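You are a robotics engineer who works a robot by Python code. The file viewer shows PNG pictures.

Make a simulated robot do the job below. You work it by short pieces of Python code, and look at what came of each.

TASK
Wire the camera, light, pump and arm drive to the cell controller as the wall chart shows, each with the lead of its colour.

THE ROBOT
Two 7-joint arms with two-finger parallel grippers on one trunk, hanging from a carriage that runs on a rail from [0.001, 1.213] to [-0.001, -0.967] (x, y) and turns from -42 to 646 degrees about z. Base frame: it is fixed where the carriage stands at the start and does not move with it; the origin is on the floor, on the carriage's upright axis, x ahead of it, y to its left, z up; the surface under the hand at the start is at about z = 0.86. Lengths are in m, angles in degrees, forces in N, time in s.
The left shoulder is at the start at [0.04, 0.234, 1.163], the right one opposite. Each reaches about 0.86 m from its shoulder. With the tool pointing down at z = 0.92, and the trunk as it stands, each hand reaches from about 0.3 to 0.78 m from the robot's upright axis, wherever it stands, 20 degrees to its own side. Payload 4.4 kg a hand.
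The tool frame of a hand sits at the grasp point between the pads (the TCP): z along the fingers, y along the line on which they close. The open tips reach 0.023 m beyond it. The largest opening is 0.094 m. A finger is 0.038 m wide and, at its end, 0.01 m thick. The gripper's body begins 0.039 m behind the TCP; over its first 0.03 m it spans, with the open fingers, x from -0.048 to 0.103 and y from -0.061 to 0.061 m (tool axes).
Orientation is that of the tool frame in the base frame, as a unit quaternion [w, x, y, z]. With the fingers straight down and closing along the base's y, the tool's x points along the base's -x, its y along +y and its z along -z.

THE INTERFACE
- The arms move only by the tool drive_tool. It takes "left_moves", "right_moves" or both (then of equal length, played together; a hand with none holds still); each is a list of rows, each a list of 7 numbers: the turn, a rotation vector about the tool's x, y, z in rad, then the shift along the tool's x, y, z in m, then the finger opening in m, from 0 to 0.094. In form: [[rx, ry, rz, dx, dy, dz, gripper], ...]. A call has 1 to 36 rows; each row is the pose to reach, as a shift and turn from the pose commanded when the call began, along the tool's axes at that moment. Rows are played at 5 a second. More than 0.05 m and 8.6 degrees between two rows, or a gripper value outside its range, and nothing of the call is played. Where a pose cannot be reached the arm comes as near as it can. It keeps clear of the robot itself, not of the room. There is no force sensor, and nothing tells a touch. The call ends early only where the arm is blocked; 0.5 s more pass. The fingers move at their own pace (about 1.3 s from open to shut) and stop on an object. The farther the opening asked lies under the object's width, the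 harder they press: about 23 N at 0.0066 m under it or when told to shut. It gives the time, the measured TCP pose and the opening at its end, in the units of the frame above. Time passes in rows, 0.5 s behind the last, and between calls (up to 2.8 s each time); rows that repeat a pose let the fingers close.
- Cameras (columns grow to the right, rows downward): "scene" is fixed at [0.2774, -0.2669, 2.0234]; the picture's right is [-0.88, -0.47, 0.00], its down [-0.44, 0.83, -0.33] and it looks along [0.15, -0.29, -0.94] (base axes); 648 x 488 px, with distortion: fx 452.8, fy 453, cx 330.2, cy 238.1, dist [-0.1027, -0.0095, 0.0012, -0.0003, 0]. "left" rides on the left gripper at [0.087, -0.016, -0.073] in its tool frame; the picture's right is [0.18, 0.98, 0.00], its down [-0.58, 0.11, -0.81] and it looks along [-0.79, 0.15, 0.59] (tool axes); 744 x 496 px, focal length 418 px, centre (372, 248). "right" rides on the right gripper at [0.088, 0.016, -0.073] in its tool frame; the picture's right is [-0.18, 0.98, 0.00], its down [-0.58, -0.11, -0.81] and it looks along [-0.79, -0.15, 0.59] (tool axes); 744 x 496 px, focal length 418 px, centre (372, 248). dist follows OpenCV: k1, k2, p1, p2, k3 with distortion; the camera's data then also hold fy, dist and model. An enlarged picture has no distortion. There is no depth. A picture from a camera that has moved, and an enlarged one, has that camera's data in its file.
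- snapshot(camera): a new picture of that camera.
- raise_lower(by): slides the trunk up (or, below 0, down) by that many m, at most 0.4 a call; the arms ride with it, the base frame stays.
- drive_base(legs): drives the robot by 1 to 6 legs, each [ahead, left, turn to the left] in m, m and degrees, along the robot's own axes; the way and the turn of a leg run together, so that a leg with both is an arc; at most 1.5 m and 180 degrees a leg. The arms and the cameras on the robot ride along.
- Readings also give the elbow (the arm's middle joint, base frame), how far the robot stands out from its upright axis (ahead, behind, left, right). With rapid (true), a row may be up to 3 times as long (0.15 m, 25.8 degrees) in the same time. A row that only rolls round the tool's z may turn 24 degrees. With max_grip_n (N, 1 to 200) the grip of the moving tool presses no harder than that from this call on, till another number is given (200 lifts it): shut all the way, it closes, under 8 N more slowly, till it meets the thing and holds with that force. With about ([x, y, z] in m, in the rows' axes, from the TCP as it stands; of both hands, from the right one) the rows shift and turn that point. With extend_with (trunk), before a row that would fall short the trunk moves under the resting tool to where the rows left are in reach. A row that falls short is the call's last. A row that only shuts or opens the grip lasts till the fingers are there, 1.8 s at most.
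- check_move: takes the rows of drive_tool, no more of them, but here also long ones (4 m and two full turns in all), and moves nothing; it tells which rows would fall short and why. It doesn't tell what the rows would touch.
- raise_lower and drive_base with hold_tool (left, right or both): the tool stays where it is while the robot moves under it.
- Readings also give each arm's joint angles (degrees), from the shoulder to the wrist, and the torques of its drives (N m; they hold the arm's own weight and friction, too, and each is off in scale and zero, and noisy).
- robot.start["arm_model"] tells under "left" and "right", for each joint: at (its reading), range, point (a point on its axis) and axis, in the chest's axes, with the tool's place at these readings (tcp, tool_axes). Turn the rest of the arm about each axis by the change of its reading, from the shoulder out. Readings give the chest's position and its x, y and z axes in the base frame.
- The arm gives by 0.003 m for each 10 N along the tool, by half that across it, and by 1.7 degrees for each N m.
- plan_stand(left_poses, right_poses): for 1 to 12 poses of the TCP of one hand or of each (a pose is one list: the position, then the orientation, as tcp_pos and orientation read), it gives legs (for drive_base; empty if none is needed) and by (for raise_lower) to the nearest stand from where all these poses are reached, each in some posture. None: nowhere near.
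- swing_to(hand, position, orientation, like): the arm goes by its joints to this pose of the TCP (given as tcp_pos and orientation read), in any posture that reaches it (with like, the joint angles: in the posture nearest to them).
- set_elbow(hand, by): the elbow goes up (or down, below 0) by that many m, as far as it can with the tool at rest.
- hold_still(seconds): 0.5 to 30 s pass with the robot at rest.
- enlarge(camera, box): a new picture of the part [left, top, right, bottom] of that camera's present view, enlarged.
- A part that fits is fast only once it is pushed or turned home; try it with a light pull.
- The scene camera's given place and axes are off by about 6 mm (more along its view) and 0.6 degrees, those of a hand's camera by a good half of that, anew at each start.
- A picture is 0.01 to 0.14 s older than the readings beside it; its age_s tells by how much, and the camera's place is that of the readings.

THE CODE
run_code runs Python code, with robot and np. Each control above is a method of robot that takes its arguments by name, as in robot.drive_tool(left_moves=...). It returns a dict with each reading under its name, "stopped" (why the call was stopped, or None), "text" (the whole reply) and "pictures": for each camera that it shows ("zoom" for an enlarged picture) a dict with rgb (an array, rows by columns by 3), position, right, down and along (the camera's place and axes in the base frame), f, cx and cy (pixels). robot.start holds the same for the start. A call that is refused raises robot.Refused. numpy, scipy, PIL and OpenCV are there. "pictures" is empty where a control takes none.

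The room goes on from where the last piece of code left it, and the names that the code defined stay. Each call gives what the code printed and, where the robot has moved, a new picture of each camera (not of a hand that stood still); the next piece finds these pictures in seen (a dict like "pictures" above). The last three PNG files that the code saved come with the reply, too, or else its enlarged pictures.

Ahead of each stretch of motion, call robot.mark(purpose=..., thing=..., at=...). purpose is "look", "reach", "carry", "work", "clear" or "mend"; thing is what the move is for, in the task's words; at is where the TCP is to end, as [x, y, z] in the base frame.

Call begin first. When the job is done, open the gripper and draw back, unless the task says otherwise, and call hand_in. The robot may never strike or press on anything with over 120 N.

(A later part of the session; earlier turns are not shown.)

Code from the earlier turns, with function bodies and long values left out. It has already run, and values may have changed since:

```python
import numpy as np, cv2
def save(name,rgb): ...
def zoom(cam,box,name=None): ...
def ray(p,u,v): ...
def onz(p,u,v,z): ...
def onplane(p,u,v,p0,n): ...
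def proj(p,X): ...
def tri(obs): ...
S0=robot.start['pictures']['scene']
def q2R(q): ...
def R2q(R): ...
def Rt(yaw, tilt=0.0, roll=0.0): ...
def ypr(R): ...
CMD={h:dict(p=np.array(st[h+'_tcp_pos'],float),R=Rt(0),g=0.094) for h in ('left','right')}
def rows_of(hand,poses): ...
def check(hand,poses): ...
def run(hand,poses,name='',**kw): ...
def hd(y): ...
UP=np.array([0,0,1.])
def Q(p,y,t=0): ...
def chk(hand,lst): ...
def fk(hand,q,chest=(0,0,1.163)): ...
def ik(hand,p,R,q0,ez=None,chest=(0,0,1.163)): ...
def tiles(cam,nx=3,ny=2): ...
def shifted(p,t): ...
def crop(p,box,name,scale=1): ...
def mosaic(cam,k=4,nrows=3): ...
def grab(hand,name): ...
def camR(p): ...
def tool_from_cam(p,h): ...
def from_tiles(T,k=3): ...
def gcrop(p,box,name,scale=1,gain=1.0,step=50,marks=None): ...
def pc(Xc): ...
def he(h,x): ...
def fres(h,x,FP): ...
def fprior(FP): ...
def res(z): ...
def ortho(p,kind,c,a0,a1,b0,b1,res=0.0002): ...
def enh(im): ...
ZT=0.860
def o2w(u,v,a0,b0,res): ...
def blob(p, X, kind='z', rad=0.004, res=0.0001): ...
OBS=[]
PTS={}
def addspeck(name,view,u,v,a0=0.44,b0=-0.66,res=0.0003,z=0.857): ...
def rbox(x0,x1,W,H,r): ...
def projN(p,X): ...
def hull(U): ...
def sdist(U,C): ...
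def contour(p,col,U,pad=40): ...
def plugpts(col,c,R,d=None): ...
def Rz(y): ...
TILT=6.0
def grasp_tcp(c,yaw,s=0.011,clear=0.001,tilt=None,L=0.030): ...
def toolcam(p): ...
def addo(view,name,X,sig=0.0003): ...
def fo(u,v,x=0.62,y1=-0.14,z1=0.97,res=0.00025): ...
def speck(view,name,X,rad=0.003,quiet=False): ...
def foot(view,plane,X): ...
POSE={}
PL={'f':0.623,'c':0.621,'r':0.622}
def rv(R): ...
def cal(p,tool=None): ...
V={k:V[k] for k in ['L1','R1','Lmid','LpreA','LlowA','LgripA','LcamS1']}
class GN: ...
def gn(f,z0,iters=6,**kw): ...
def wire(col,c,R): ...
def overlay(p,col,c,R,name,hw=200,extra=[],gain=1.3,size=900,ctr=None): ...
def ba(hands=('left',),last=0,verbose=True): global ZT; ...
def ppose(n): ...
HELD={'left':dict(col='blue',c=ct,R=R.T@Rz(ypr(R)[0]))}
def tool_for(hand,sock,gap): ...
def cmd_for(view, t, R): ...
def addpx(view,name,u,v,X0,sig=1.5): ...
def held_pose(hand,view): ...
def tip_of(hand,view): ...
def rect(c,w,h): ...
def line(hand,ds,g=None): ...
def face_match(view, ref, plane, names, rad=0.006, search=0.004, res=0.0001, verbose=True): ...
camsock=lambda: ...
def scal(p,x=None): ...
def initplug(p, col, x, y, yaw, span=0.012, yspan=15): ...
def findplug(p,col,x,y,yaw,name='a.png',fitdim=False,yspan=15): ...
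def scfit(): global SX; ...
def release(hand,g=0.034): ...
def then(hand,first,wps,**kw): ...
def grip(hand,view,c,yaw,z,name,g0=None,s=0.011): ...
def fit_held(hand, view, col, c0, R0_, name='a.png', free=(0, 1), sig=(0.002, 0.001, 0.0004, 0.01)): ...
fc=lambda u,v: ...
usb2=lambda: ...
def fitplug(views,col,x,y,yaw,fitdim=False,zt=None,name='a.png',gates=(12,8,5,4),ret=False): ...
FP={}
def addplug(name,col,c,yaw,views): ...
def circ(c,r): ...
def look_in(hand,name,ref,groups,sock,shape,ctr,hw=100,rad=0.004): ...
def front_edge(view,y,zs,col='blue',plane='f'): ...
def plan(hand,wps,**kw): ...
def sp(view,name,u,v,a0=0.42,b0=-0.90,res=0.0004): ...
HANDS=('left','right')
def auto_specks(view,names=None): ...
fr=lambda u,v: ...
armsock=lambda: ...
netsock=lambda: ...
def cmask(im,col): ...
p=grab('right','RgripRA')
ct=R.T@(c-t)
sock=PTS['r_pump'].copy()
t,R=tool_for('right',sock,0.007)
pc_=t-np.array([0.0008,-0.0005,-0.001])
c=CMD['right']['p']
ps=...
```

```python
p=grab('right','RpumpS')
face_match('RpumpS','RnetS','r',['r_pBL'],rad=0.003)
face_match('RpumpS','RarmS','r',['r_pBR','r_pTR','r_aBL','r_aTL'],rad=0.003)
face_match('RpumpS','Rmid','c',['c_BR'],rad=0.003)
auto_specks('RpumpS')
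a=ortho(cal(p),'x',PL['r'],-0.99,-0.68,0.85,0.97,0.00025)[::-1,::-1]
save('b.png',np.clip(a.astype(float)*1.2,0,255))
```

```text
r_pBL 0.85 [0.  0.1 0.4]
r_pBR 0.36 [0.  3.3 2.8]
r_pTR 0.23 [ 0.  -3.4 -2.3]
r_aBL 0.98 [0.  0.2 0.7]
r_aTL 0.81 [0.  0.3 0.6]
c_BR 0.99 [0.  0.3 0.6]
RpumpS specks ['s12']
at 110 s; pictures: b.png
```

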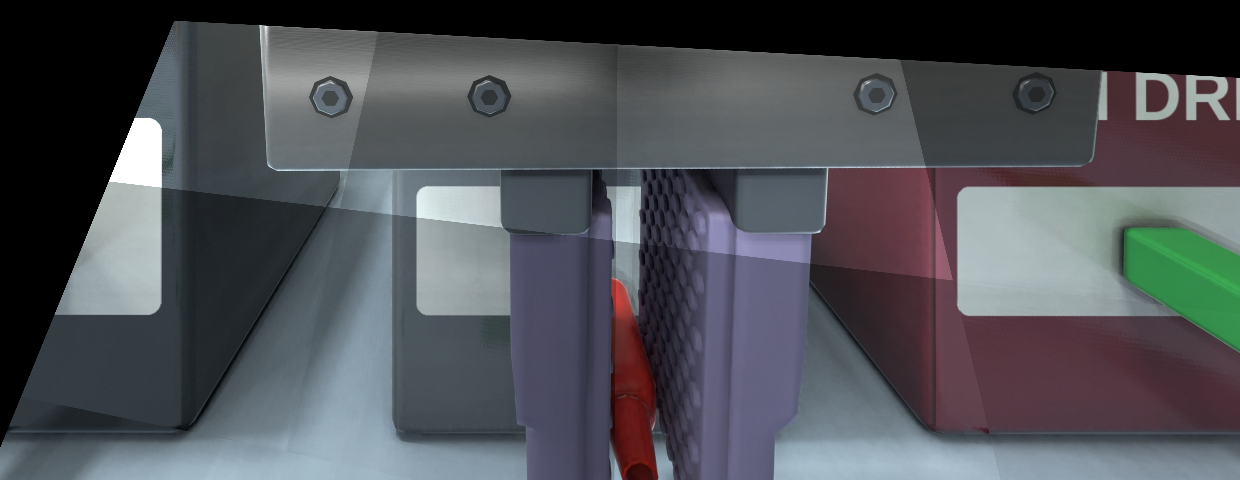

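```python
face_match('RpumpS','RcarryG1','r',['r_pTL','r_pBL'],rad=0.003)
face_match('RpumpS','Rmid','c',['c_TR'],rad=0.003)
ba(hands=HANDS,last=1)
pump=lambda:np.array([PL['r'],(PTS['r_pBL'][1]+PTS['r_pTL'][1]+PTS['r_pBR'][1]+PTS['r_pTR'][1])/4,(PTS['r_pBL'][2]+PTS['r_pTL'][2]+PTS['r_pBR'][2]+PTS['r_pTR'][2])/4])
print(PTS['r_pump'],pump(),'diff mm',(PTS['r_pump']-tip_of('right','RpumpS'))*1000)
for v in ('RnetS','RnetI','RcarryG1','RpumpS'):
    print(v,[(o[1],((onplane(cal(V[v]),o[2],o[3],PTS[o[1]],[1,0,0])-PTS[o[1]])[1:]*1000).round(2)) for o in OBS if o[0]==v and o[1][0]=='r'])
a=overlay(cal(p),'red',*held_pose('right','RpumpS'),None,hw=120,extra=[circ(PTS['r_pump'],0.0039)],ctr=(1490,940),size=700)
b=ortho(cal(V['RnetS']),'x',PL['r'],-0.84,-0.775,0.885,0.928,0.0001)[::-1,::-1];c=ortho(cal(p),'x',PL['r'],-0.84,-0.775,0.885,0.928,0.0001)[::-1,::-1]
save('a.png',a);save('b.png',np.vstack([b,c]))
```

```text
r_pTL 0.99 [0.  0.1 0.3]
r_pBL 0.99 [0.  0.2 0.6]
c_TR 0.84 [0.  0.3 0.4]
left HE mm [-1.3414  0.9126  1.7136] deg [0.2096 0.1728 0.0448] sd [0.176  0.1201 0.3031 0.0408 0.0591 0.0412]
right HE mm [-0.1976  3.0473 -3.8174] deg [0.3088 0.2091 0.0992] sd [0.186  0.1369 0.3074 0.0457 0.0653 0.0451]
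zt 0.86038 0.00032 {'c': 0.62028, 'f': 0.62086, 'r': 0.62006} {'blue': array([29.7479, 17.7423, 10.8562]), 'green': array([29.5995, 15.7101, 13.7994]), 'red': array([29.6765, 11.9754, 11.8349]), 'yellow': array([29.8744, 11.7545, 11.8957])}
  RpumpS [ 0.5722 -0.8274  0.9272] [-0.0907  6.0342 -0.2952] e mm [ 0.7349  0.0016 -0.497 ]
rms 0.47 0.51 [('RcarryG1', 'c_OUT1', array([-2.6, -0.1]))]
[ 0.62   -0.8277  0.9065] [ 0.6201 -0.8278  0.9063] diff mm [ 7.1236 -0.2614 -0.4483]
RnetS [('r_pTL', array([ 0.04, -0.05])), ('r_pBL', array([0.03, 0.04])), ('r_pump', array([-0.01,  0.05]))]
RnetI [('r_pump', array([-0.07, -0.  ])), ('r_pBL', array([-0.02, -0.02]))]
RcarryG1 [('r_pump', array([ 0.06, -0.2 ])), ('r_pTL', array([-0.06,  0.32])), ('r_pBL', array([ 0.07, -0.12]))]
RpumpS [('r_aBL', array([-0.05,  0.01])), ('r_aTL', array([ 0.  , -0.02])), ('r_pTL', array([-0.03, -0.06])), ('r_pBL', array([0.05, 0.1 ]))]
at 110 s; pictures: a.png, b.png
```

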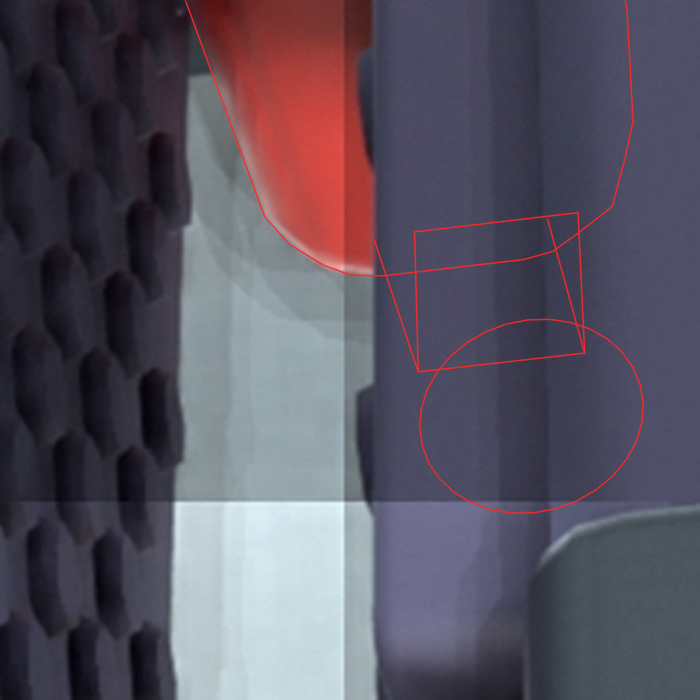

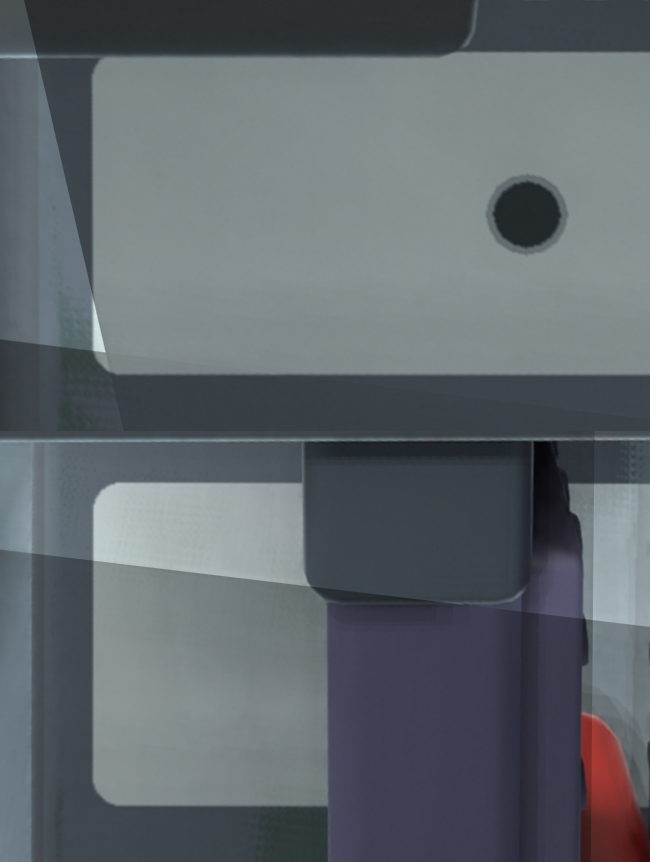

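```python
robot.mark(purpose='work',thing='red plug into the pump',at=[0.588,-0.828,0.927])
ps=line('right',[(1.5,-0.2,-0.1),(4,-0.3,-0.1),(7,-0.3,-0.2),(10,-0.3,-0.4),(13,-0.2,-0.6),(14.5,-0.2,-0.7)])
r=run('right',ps,'pumpI1')
```

```text
pumpI1 t 112.0 stopped None n 6 tcp [ 0.5814 -0.8284  0.9271] err mm [-4.5337 -0.7838  0.06  ] ypr [ 0.2228  5.9591 -0.1263] open 0.0112
   joints [76.9, 45.1, -82.3, 91.9, 76.3, -84.7, 46.5] tq [28.42, 2.16, 7.37, -0.88, -1.22, 0.7, 0.06] elbow [0.32, -1.0417, 1.1055] chest [-0.0009, -0.5634, 1.1633]
at 112 s; pictures: scene, right
```

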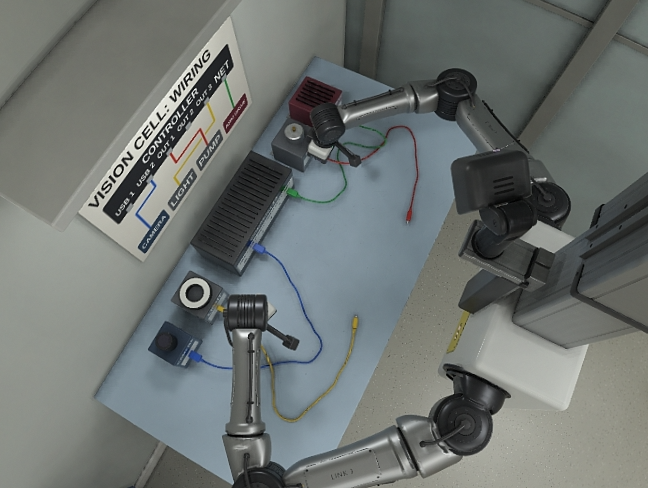

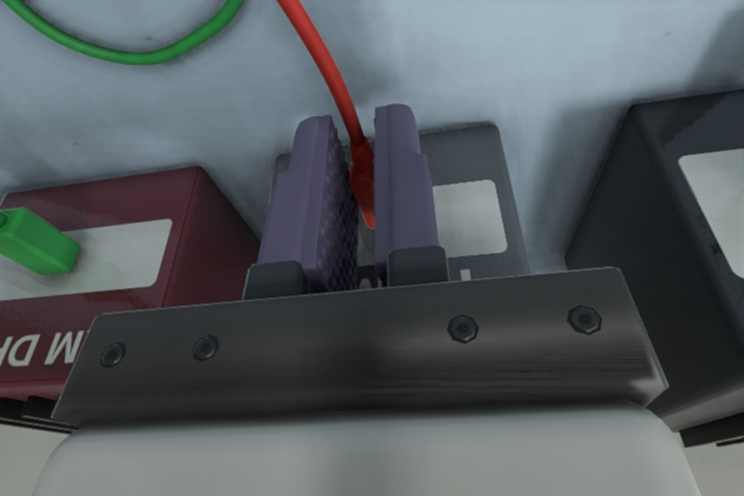

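```python
PG=[('r',['r_pTL','r_pBL','r_aBL','r_aTL']),('c',['c_BR'])]
look_in('right','RpumpI1','RpumpS',PG,lambda:PTS['r_pump'],(0.0039,),(1490,920),rad=0.003)
```

```text
r_pTL 0.87 [ 0.  -0.9 -0.9]
r_pBL 0.99 [ 0. -1. -1.]
r_aBL 0.98 [ 0.  -1.6 -0.8]
r_aTL 1.0 [ 0.  -1.5 -0.6]
c_BR 0.99 [ 0.  -0.8 -1.1]
left HE mm [-1.3473  0.9188  1.707 ] deg [0.2109 0.1765 0.0485] sd [0.1753 0.12   0.303  0.0407 0.059  0.0412]
right HE mm [-0.2052  3.0407 -3.8268] deg [0.3024 0.2126 0.1002] sd [0.1844 0.1361 0.3069 0.0451 0.0649 0.0448]
zt 0.86036 0.00032 {'c': 0.62026, 'f': 0.62087, 'r': 0.62001} {'blue': array([29.7498, 17.7444, 10.8582]), 'green': array([29.6027, 15.7126, 13.8015]), 'red': array([29.6779, 11.9787, 11.835 ]), 'yellow': array([29.8745, 11.7546, 11.8981])}
  RpumpI1 [ 0.5828 -0.8276  0.9275] [ 0.1524  5.9259 -0.1576] e mm [-3.1755  0.0378  0.4173]
rms 0.47 0.51 [('RcarryG1', 'c_OUT1', array([-2.5, -0. ]))]
tip [ 0.6234 -0.8274  0.9071] sock-tip mm [-3.4748 -0.3793 -0.6275] front edge None
at 112 s; pictures: a.png
```

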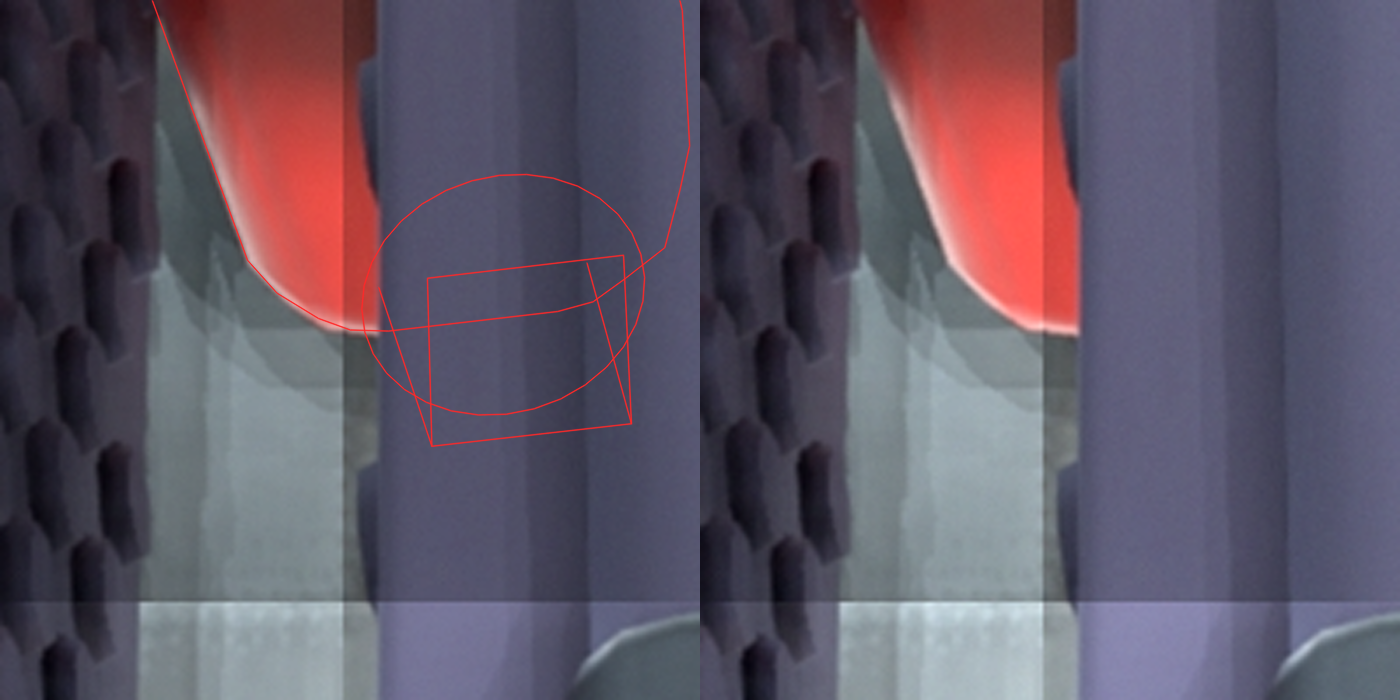

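```python
ps=line('right',[(2.5,-0.1,0),(5,-0.1,-0.1),(7,-0.1,-0.3),(8.5,-0.1,-0.4)])
r=run('right',ps,'pumpI2')
```

```text
pumpI2 t 113.1 stopped None n 4 tcp [ 0.5873 -0.8282  0.9278] err mm [-7.1337 -0.4838  1.16  ] ypr [ 0.2289  5.5016 -0.011 ] open 0.0112
   joints [77.1, 44.3, -82.1, 90.0, 76.8, -84.9, 45.4] tq [28.75, 1.51, 7.87, -3.13, -2.13, 1.7, 0.09] elbow [0.3275, -1.0371, 1.1046] chest [-0.0022, -0.5638, 1.1638]
at 113 s; pictures: scene, right
```

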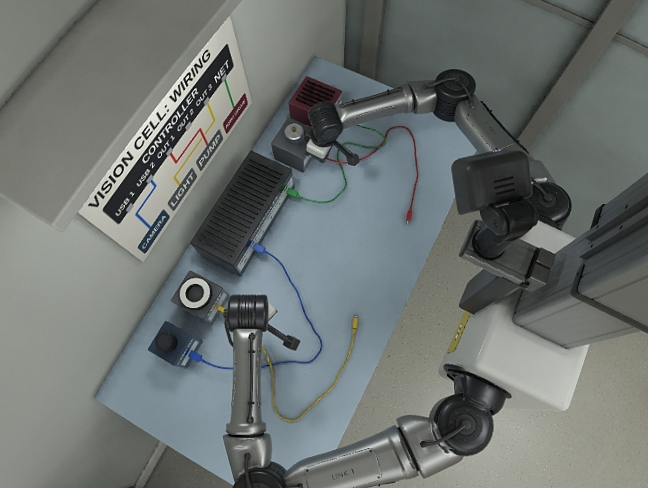

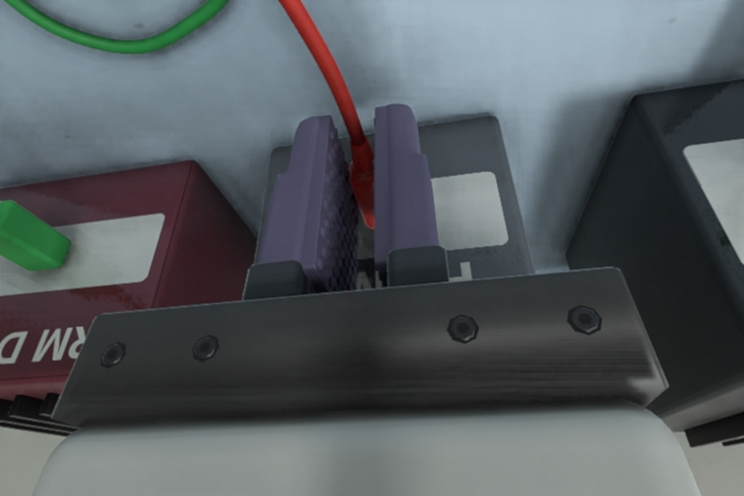

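```python
look_in('right','RpumpI2','RpumpI1',PG,lambda:PTS['r_pump'],(0.0039,),(1490,920),rad=0.003)
```

```text
r_pTL 0.73 [ 0.  -0.1 -0.4]
r_pBL 0.99 [ 0.  -0.1 -0.4]
r_aBL 0.99 [ 0.  -0.4 -0.2]
r_aTL 1.0 [ 0.  -0.3 -0.1]
c_BR 0.99 [ 0.  -0.1 -0.6]
left HE mm [-1.3512  0.9219  1.7054] deg [0.2117 0.1778 0.0501] sd [0.1748 0.1199 0.3028 0.0407 0.0589 0.0411]
right HE mm [-0.211   3.0335 -3.8306] deg [0.2972 0.2145 0.1007] sd [0.1833 0.1357 0.3065 0.0448 0.0646 0.0447]
zt 0.86035 0.00032 {'c': 0.62026, 'f': 0.62087, 'r': 0.62} {'blue': array([29.7502, 17.7449, 10.8588]), 'green': array([29.6039, 15.7136, 13.802 ]), 'red': array([29.6805, 11.9778, 11.8385]), 'yellow': array([29.8743, 11.7544, 11.8989])}
  RpumpI2 [ 0.5877 -0.8275  0.9277] [0.1777 5.5364 0.02  ] e mm [-6.6875  0.1872  1.0462]
rms 0.46 0.51 [('RcarryG1', 'c_OUT1', array([-2.5, -0. ]))]
tip [ 0.6283 -0.8273  0.907 ] sock-tip mm [-8.3369 -0.5203 -0.6032] front edge 4.1
at 113 s; pictures: a.png
```

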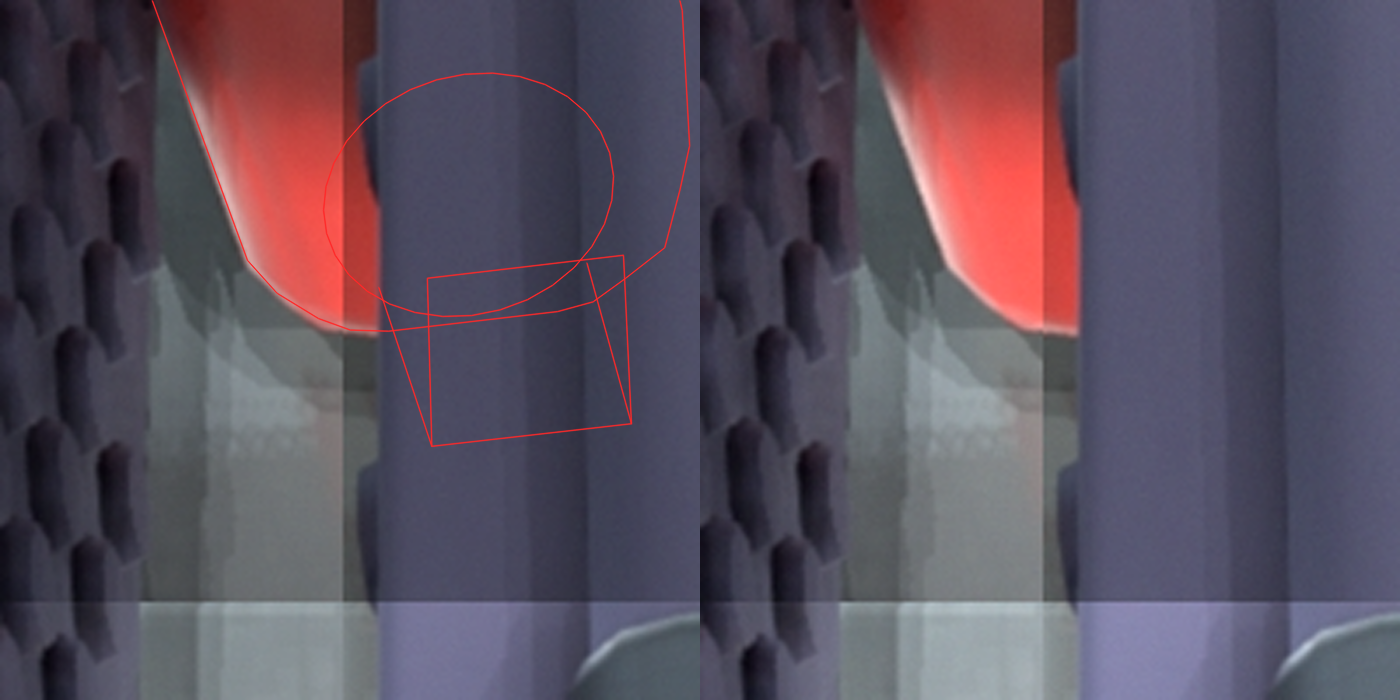

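```python
ps=line('right',[(-3.2,0.1,0.4),(-6.7,0.2,0.8),(-9.2,0.2,1.1)])
r=run('right',ps,'pumpP')
```

```text
pumpP t 113.9 stopped None n 3 tcp [ 0.587  -0.8281  0.9273] err mm [ 1.7663 -0.5838 -0.44  ] ypr [-0.      6.1881  0.    ] open 0.0112
   joints [76.7, 45.0, -82.0, 91.5, 76.1, -84.4, 46.3] tq [27.37, 2.48, 8.06, 2.6, 0.3, -0.5, -0.03] elbow [0.3219, -1.0393, 1.1013] chest [-0.0004, -0.5638, 1.1628]
at 114 s; pictures: scene, left
```

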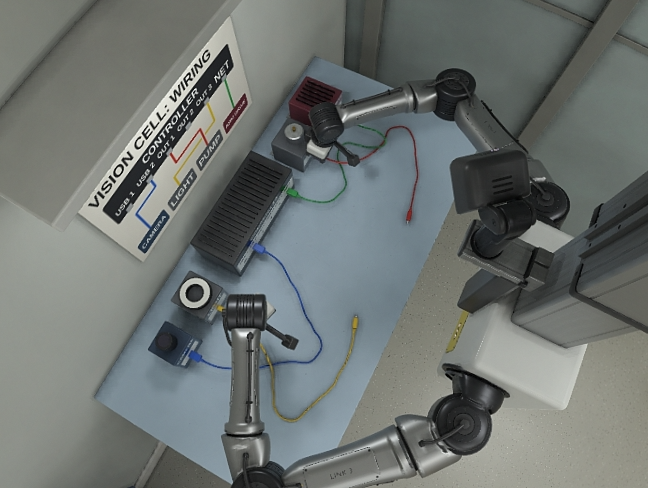

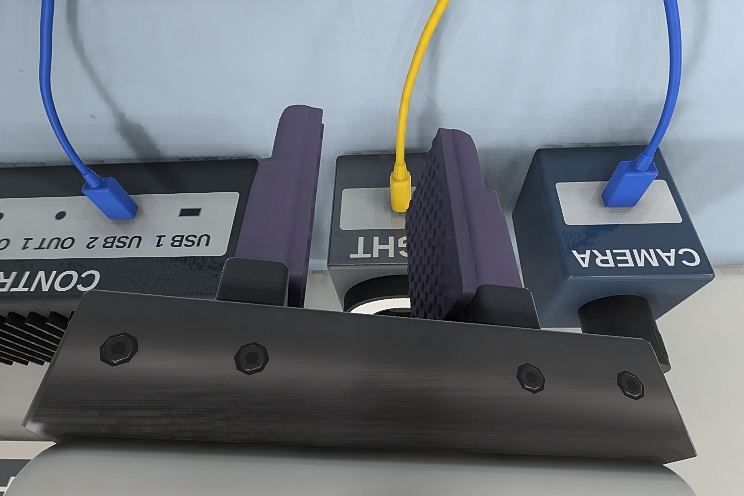

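```python
look_in('right','RpumpP','RpumpI2',PG,lambda:PTS['r_pump'],(0.0039,),(1490,920),rad=0.003)
zs=zoom('scene',[370,185,450,245])
c0=onz(scal(S0),409,215,0.866);FP['RB']=findplug(scal(zs),'red',c0[0],c0[1],100,name='b.png')
zz=zoom('scene',[300,100,440,230],'c.png')
```

```text
r_pTL 0.95 [0.  0.4 0.2]
r_pBL 0.99 [0.  0.4 0.3]
r_aBL 1.0 [0.  0.1 0.3]
r_aTL 1.0 [0.  0.  0.3]
c_BR 0.99 [0.  0.4 0.2]
left HE mm [-1.3564  0.9254  1.7115] deg [0.2128 0.1773 0.0513] sd [0.1743 0.1198 0.3027 0.0407 0.0588 0.0411]
right HE mm [-0.2231  3.0304 -3.8247] deg [0.2967 0.2169 0.0994] sd [0.1825 0.1354 0.3061 0.0446 0.0644 0.0445]
zt 0.86036 0.00032 {'c': 0.62025, 'f': 0.62087, 'r': 0.61999} {'blue': array([29.7494, 17.7442, 10.8582]), 'green': array([29.6021, 15.7129, 13.8011]), 'red': array([29.6761, 11.9783, 11.8349]), 'yellow': array([29.8734, 11.7538, 11.8986])}
  RpumpP [ 0.5873 -0.8274  0.9273] [ 0.0394  6.3071 -0.0348] e mm [ 2.0979  0.1237 -0.4729]
rms 0.46 0.51 [('RcarryG1', 'c_OUT1', array([-2.5, -0. ]))]
tip [ 0.6281 -0.8273  0.9072] sock-tip mm [-8.2074 -0.5166 -0.7218] front edge 4.0
red centre [ 0.2941 -0.7929] yaw 103.06 dims [29.6761 11.9783 11.8349] rms 0.97 n 171
at 114 s; pictures: a.png, b.png, c.png
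```

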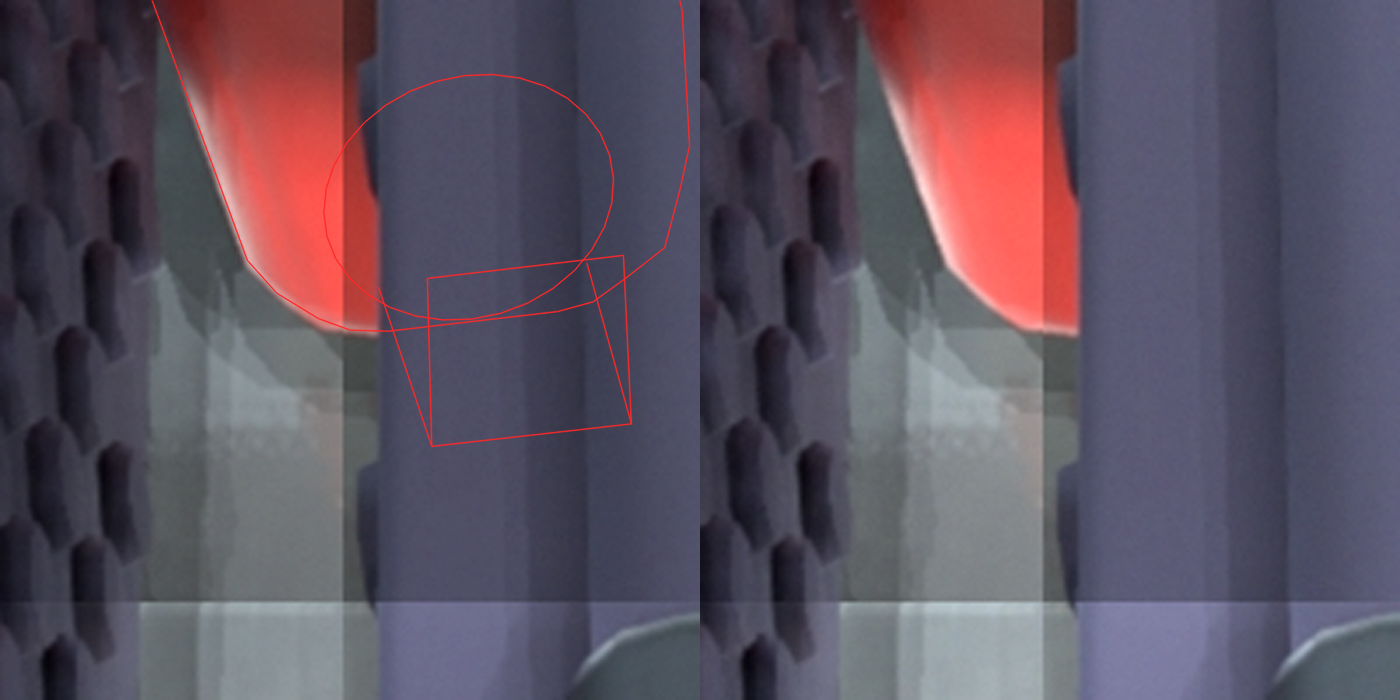

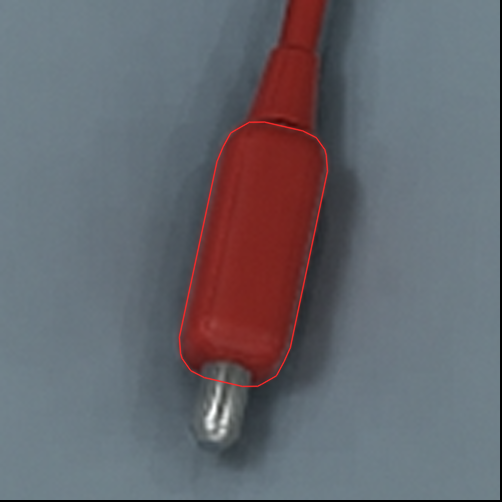

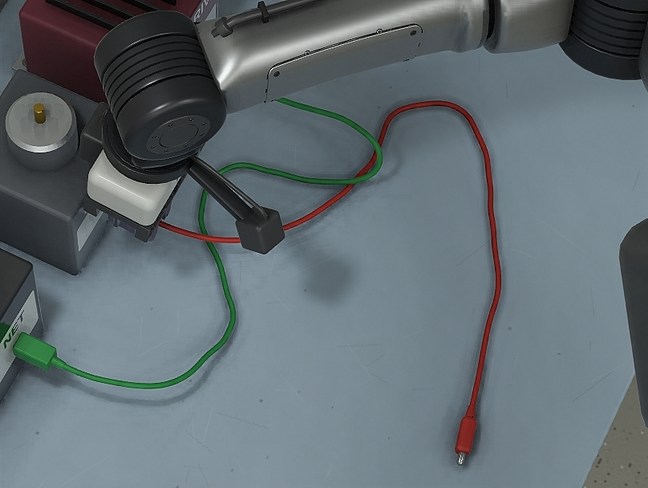

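```python
cR=np.array([0.2942,-0.7942,0.866]);yR=103.2
g=grasp_tcp(cR,yR,clear=0.0012)-np.array([0.0002,-0.0009,-0.0004]);print(g)
c_=CMD['right']
rel=[(c_['p']+[0.0012,0,0],c_['R'],0.030)]+line('right',[(-1,0,3),(-7,0,14),(-20,0,29)],g=0.030)
ps=then('right',rel,[(g+[0.03,0.0,0.06],(yR-14,TILT),0.030),(g+0.027*UP,(yR,TILT),0.030)],vmax=0.03,hold=1)
print(len(ps),check('right',ps+[(g,Rt(yR,TILT),0.026)]))
print(ik('right',g,Rt(yR,TILT),np.array([70,60,-90,135,75,-80,-30.]),1.095,chest=(0,-0.564,1.163)))
```

```text
[ 0.298  -0.8101  0.8868]
26 every row is in reach
(array([ 67.,  68., -90., 143.,  70., -78., -27.]), 0.0, array([ 0.1971, -1.1329,  1.095 ]))
at 114 s; pictures: scene
```

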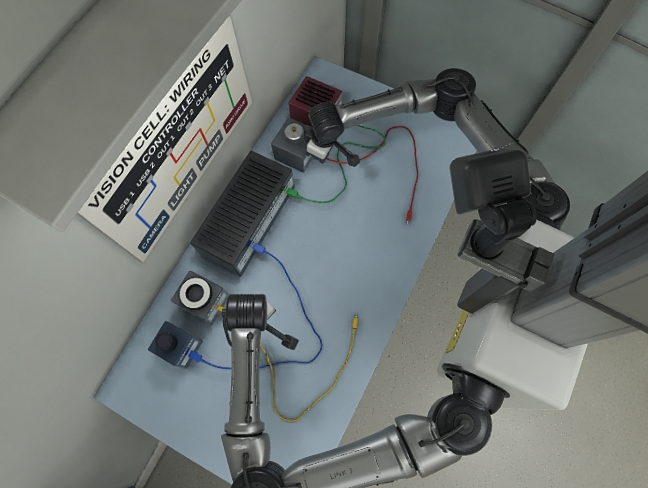

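```python
robot.mark(purpose='clear',thing='red plug in the pump',at=[float(x) for x in rel[-1][0]])
r=run('right',rel,'relRA')
robot.mark(purpose='reach',thing='red lead, second plug',at=[float(x) for x in g])
ps=plan('right',[(g+[0.03,0.0,0.06],(yR-14,TILT),0.030),(g+0.027*UP,(yR,TILT),0.030)],vmax=0.03,hold=1)
r=run('right',ps,'lowRB')
```

```text
relRA t 115.2 stopped None n 4 tcp [ 0.5653 -0.8288  0.9578] err mm [ 0.0663 -1.2838  1.06  ] ypr [-0.0119  5.9594 -0.2288] open 0.0301
   joints [79.1, 47.5, -81.8, 97.2, 78.1, -87.3, 49.2] tq [26.96, 1.08, 7.9, 1.16, 0.09, -0.06, -0.11] elbow [0.3149, -1.0529, 1.1178] chest [-0.0006, -0.5634, 1.165]
lowRB t 119.9 stopped None n 22 tcp [ 0.3007 -0.8117  0.9137] err mm [ 2.7495 -1.557  -0.1163] ypr [102.9297   6.0349  -0.0311] open 0.0301
   joints [71.3, 68.6, -89.9, 143.9, 74.8, -80.0, -27.3] tq [15.64, 3.54, 5.91, 3.01, 0.1, 0.0, -0.01] elbow [0.198, -1.1374, 1.1078] chest [-0.0005, -0.5654, 1.1642]
at 120 s; pictures: scene, right
```

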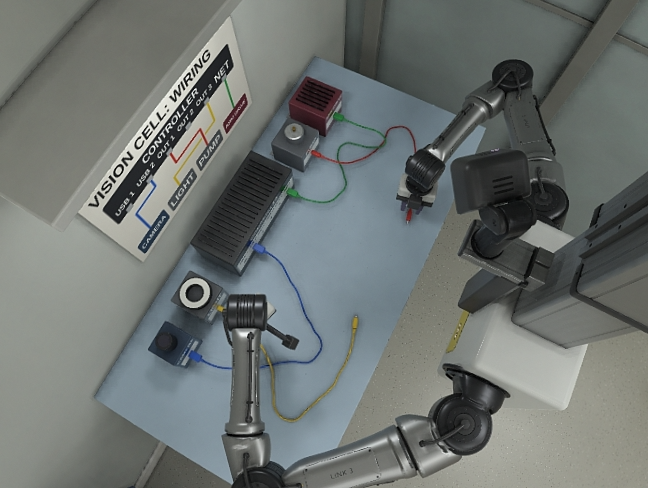

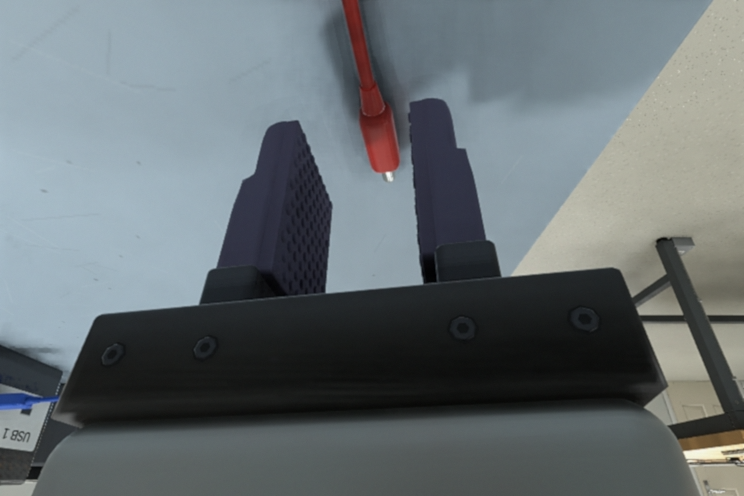

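```python
p=grab('right','RlowRB')
ba(hands=HANDS,last=1)
c2,y2=findplug(cal(p),'red',cR[0],cR[1],yR,name=None,yspan=6)
c2,y2=fitplug([cal(p)],'red',c2[0],c2[1],y2,name=None,gates=(20,12,8,6),fitdim=True)
c2,y2=fitplug([cal(p)],'red',c2[0],c2[1],y2,name='a.png',gates=(20,12,8,6))
zz=zoom('scene',[280,122,360,182],'b.png')
```

```text
left HE mm [-1.3582  0.9222  1.7149] deg [0.212  0.1766 0.0501] sd [0.1742 0.1198 0.3027 0.0407 0.0588 0.0411]
right HE mm [-0.2217  3.0255 -3.8244] deg [0.2961 0.2163 0.0964] sd [0.1823 0.1353 0.3061 0.0446 0.0644 0.0445]
zt 0.86035 0.00032 {'c': 0.62027, 'f': 0.62088, 'r': 0.62001} {'blue': array([29.751 , 17.7451, 10.8587]), 'green': array([29.6029, 15.7131, 13.8008]), 'red': array([29.6759, 11.978 , 11.8344]), 'yellow': array([29.875 , 11.7547, 11.8989])}
  RlowRB [ 0.2998 -0.8115  0.913 ] [103.0092   6.1072  -0.0328] e mm [ 1.8667 -1.3534 -0.8329]
rms 0.46 0.51 [('RcarryG1', 'c_OUT1', array([-2.5, -0. ]))]
red centre [ 0.2933 -0.7947] yaw 102.51 dims [29.6759 11.978  11.8344] rms 0.55 n 612
red centre [ 0.2933 -0.7947] yaw 102.53 dims [29.5551 11.9649 11.941 ] rms 0.54 n 612
red centre [ 0.2933 -0.7947] yaw 102.51 dims [29.6759 11.978  11.8344] rms 0.55 n 612
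at 120 s; pictures: a.png, b.png
```

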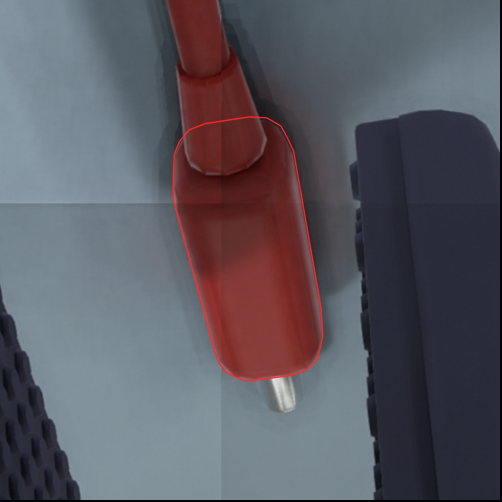

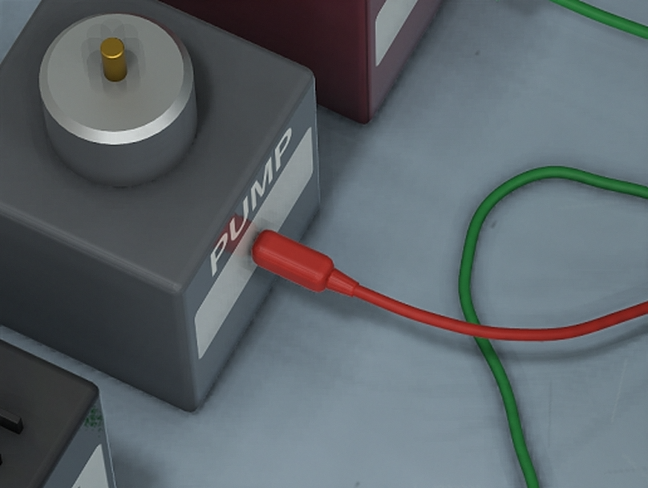

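```python
addplug('RB1','red',c2,y2,['RlowRB'])
g=grasp_tcp(c2,y2,s=0.0115)-np.array([0.0002,-0.0009,0]);g[2]=0.8868;print(g)
ps=plan('right',[(g,(y2+0.1,TILT),0.026)],vmax=0.012);ps+=[(ps[-1][0],ps[-1][1],0.0)]
print(check('right',ps))
r=run('right',ps,'gripRB')
```

```text
red centre [ 0.2933 -0.7947] yaw 102.51 dims [29.6759 11.978  11.8344] rms 0.55 n 612
[ 0.297  -0.8112  0.8868]
every row is in reach
gripRB t 122.1 stopped None n 6 tcp [ 0.2967 -0.8105  0.8875] err mm [-0.2836  0.6551  0.7   ] ypr [102.4508   6.1271   0.0661] open 0.0109
   joints [67.8, 68.2, -91.8, 142.7, 69.9, -77.7, -26.9] tq [14.63, 2.92, 6.07, 3.72, 0.03, -0.03, -0.03] elbow [0.1953, -1.1353, 1.0984] chest [-0.0005, -0.5654, 1.1642]
at 122 s; pictures: scene, right
```

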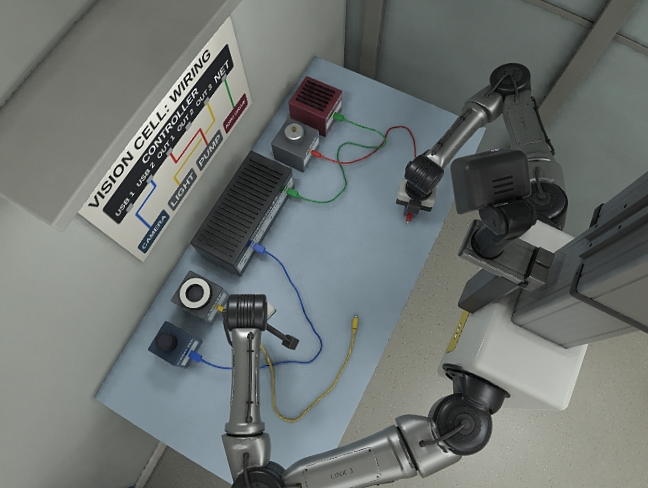

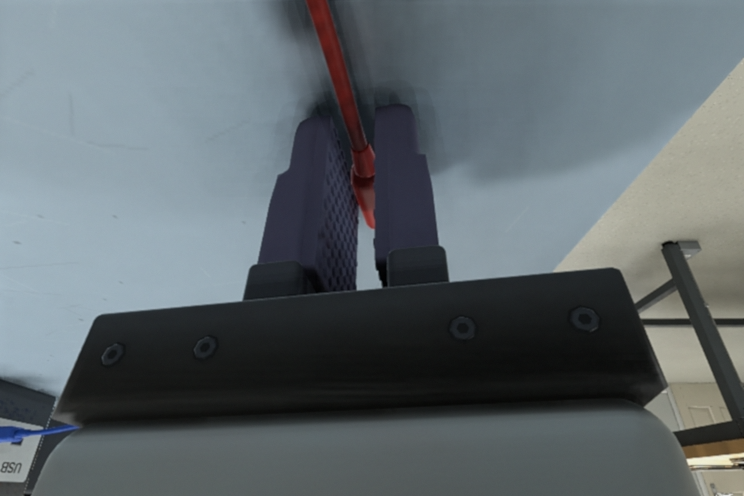

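```python
p=grab('right','RgripRB')
ba(hands=HANDS,last=2)
HR=dict(HELD['right'])
c,Rp=ppose('RB1');t,R=POSE['RgripRB'];ct=R.T@(c-t);print(ct,HR['c'])
ct[1]=0.0001
HELD['right']=dict(col='red',c=ct,R=R.T@Rz(ypr(R)[0]))
a=overlay(toolcam(p),'red',HELD['right']['c'],HELD['right']['R'],None,hw=250,ctr=(1490,770),gain=1.6,size=750)
b=overlay(toolcam(V['RgripRA']),'red',HR['c'],HR['R'],None,hw=250,ctr=(1490,770),gain=1.6,size=750)
save('a.png',np.hstack([a,b]))
```

```text
left HE mm [-1.3584  0.923   1.7161] deg [0.2123 0.1762 0.0502] sd [0.1742 0.1198 0.3026 0.0407 0.0588 0.0411]
right HE mm [-0.2247  3.0246 -3.8238] deg [0.296  0.2174 0.0961] sd [0.1822 0.1352 0.306  0.0445 0.0643 0.0445]
zt 0.86035 0.00032 {'c': 0.62027, 'f': 0.62088, 'r': 0.62} {'blue': array([29.7503, 17.7446, 10.8583]), 'green': array([29.603 , 15.713 , 13.8008]), 'red': array([29.7143, 12.0131, 11.8126]), 'yellow': array([29.8747, 11.7544, 11.8985])}
  RlowRB [ 0.2993 -0.8111  0.9132] [103.0309   6.1212  -0.0238] e mm [ 1.3959 -0.9265 -0.6515]
  RgripRB [ 0.2981 -0.8118  0.8864] [102.4819   6.1482  -0.002 ] e mm [ 1.0924 -0.6505 -0.3775]
rms 0.46 0.5 [('RcarryG1', 'c_OUT1', array([-2.5, -0. ]))]
[-0.0163  0.0013  0.022 ] [-0.0142  0.0001  0.0219]
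at 122 s; pictures: a.png
```

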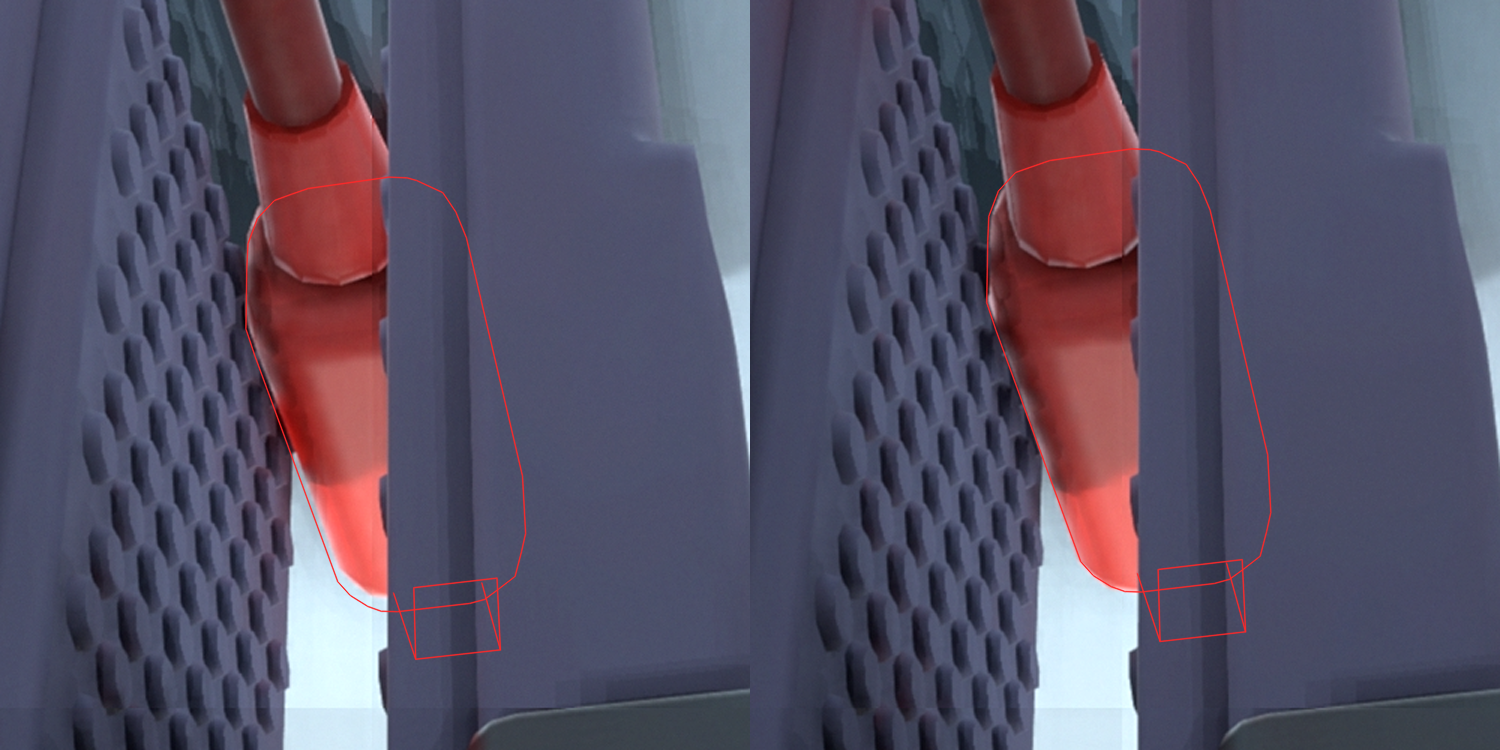

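```python
ims=[enh(ortho(cal(V[v]),'z',ZT,0.28,0.48,-0.83,-0.62,0.0003)) for v in ('RlowRA','RgripRA','RlowRB','RgripRB')]
save('a.png',np.vstack([np.hstack(ims[:2]),np.hstack(ims[2:])]));print(ims[0].shape)
```

```text
(700, 667)
at 122 s; pictures: a.png
```

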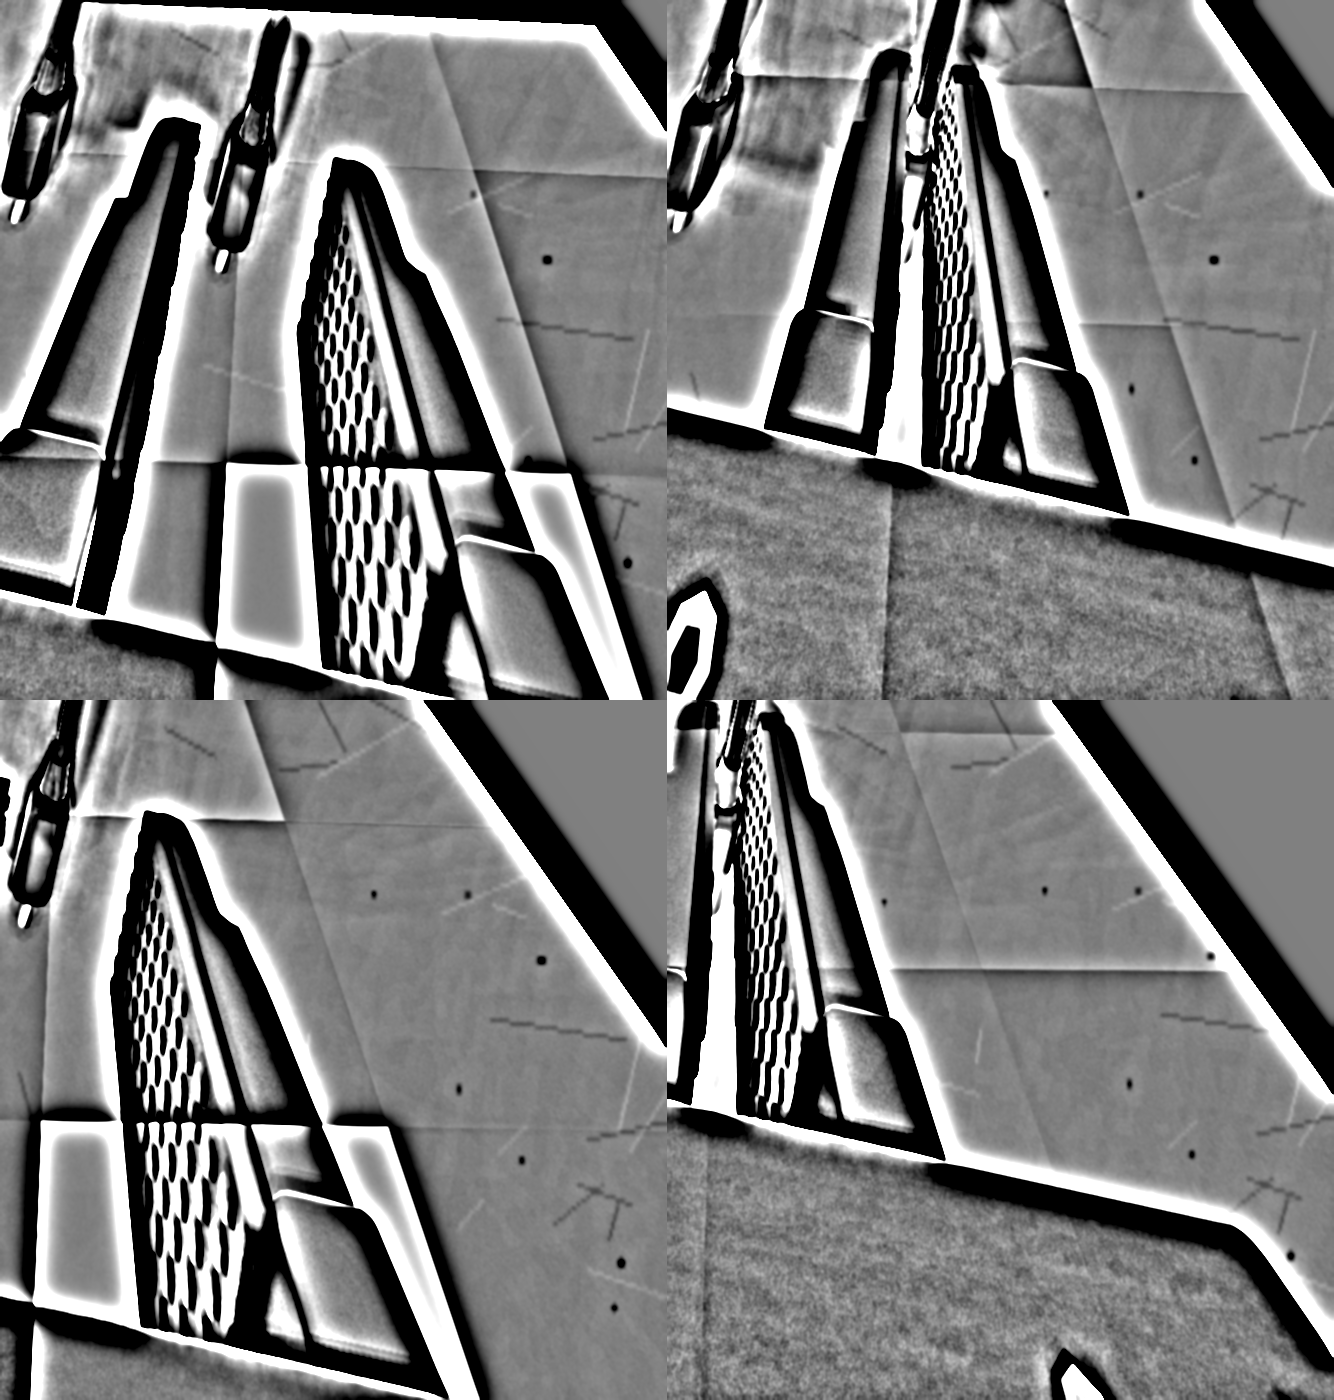

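```python
def sp2(view,name,u,v): return speck(view,name,[0.28+(u%667)*0.0003,-0.83+(v%700)*0.0003,ZT],rad=0.0015,quiet=True)
T={'s20':dict(RgripRA=(1046,194),RlowRB=(374,894),RgripRB=(1045,890)),
   's21':dict(RlowRA=(473,194),RgripRA=(1140,194),RlowRB=(467,895),RgripRB=(1138,891)),
   's22':dict(RlowRA=(547,260),RgripRA=(1214,260),RlowRB=(541,960),RgripRB=(1210,956)),
   's23':dict(RgripRA=(1131,388),RlowRB=(459,1089),RgripRB=(1129,1084)),
   's24':dict(RgripRA=(1194,460),RlowRB=(522,1160),RgripRB=(1192,1154)),
   's13':dict(RlowRA=(627,563),RlowRB=(621,1263),RgripRB=(1290,1256)),'s14':dict(RlowRB=(614,1308))}
print([(n,v,sp2(v,n,*uv)) for n in T for v,uv in T[n].items()])
ba(hands=HANDS,last=0,verbose=False)
for v in ('RlowRA','RgripRA','RlowRB','RgripRB'): print(v,POSE[v][0],ypr(POSE[v][1]),'over table',(POSE[v][0][2]-ZT)*1000)
for n,v in (('RA0','RgripRA'),('RB1','RgripRB')):
    c,Rp=ppose(n);t,R=POSE[v];print(n,R.T@(c-t))
ct=R.T@(c-t);ct[1]=0.0001
HELD['right']=dict(col='red',c=ct,R=R.T@Rz(ypr(R)[0]))
a=overlay(toolcam(p),'red',HELD['right']['c'],HELD['right']['R'],'a.png',hw=250,ctr=(1490,770),gain=1.6,size=900)
```

```text
[('s20', 'RgripRA', True), ('s20', 'RlowRB', True), ('s20', 'RgripRB', True), ('s21', 'RlowRA', True), ('s21', 'RgripRA', True), ('s21', 'RlowRB', True), ('s21', 'RgripRB', True), ('s22', 'RlowRA', True), ('s22', 'RgripRA', True), ('s22', 'RlowRB', True), ('s22', 'RgripRB', True), ('s23', 'RgripRA', False), ('s23', 'RlowRB', True), ('s23', 'RgripRB', True), ('s24', 'RgripRA', True), ('s24', 'RlowRB', True), ('s24', 'RgripRB', True), ('s13', 'RlowRA', True), ('s13', 'RlowRB', True), ('s13', 'RgripRB', True), ('s14', 'RlowRB', True)]
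RlowRA [ 0.3563 -0.7964  0.913 ] [103.8856   6.057   -0.0239] over table 52.73450205564123
RgripRA [ 0.3556 -0.7961  0.8869] [103.6454   6.0962   0.0397] over table 26.711793134857942
RlowRB [ 0.3002 -0.8113  0.9137] [102.9863   6.1355  -0.1063] over table 53.512482819021436
RgripRB [ 0.2977 -0.8115  0.887 ] [102.542    6.1964  -0.0735] over table 26.818559494626083
RA0 [-0.0148 -0.0007  0.0225]
RB1 [-0.0161  0.0001  0.0228]
at 122 s; pictures: a.png
```

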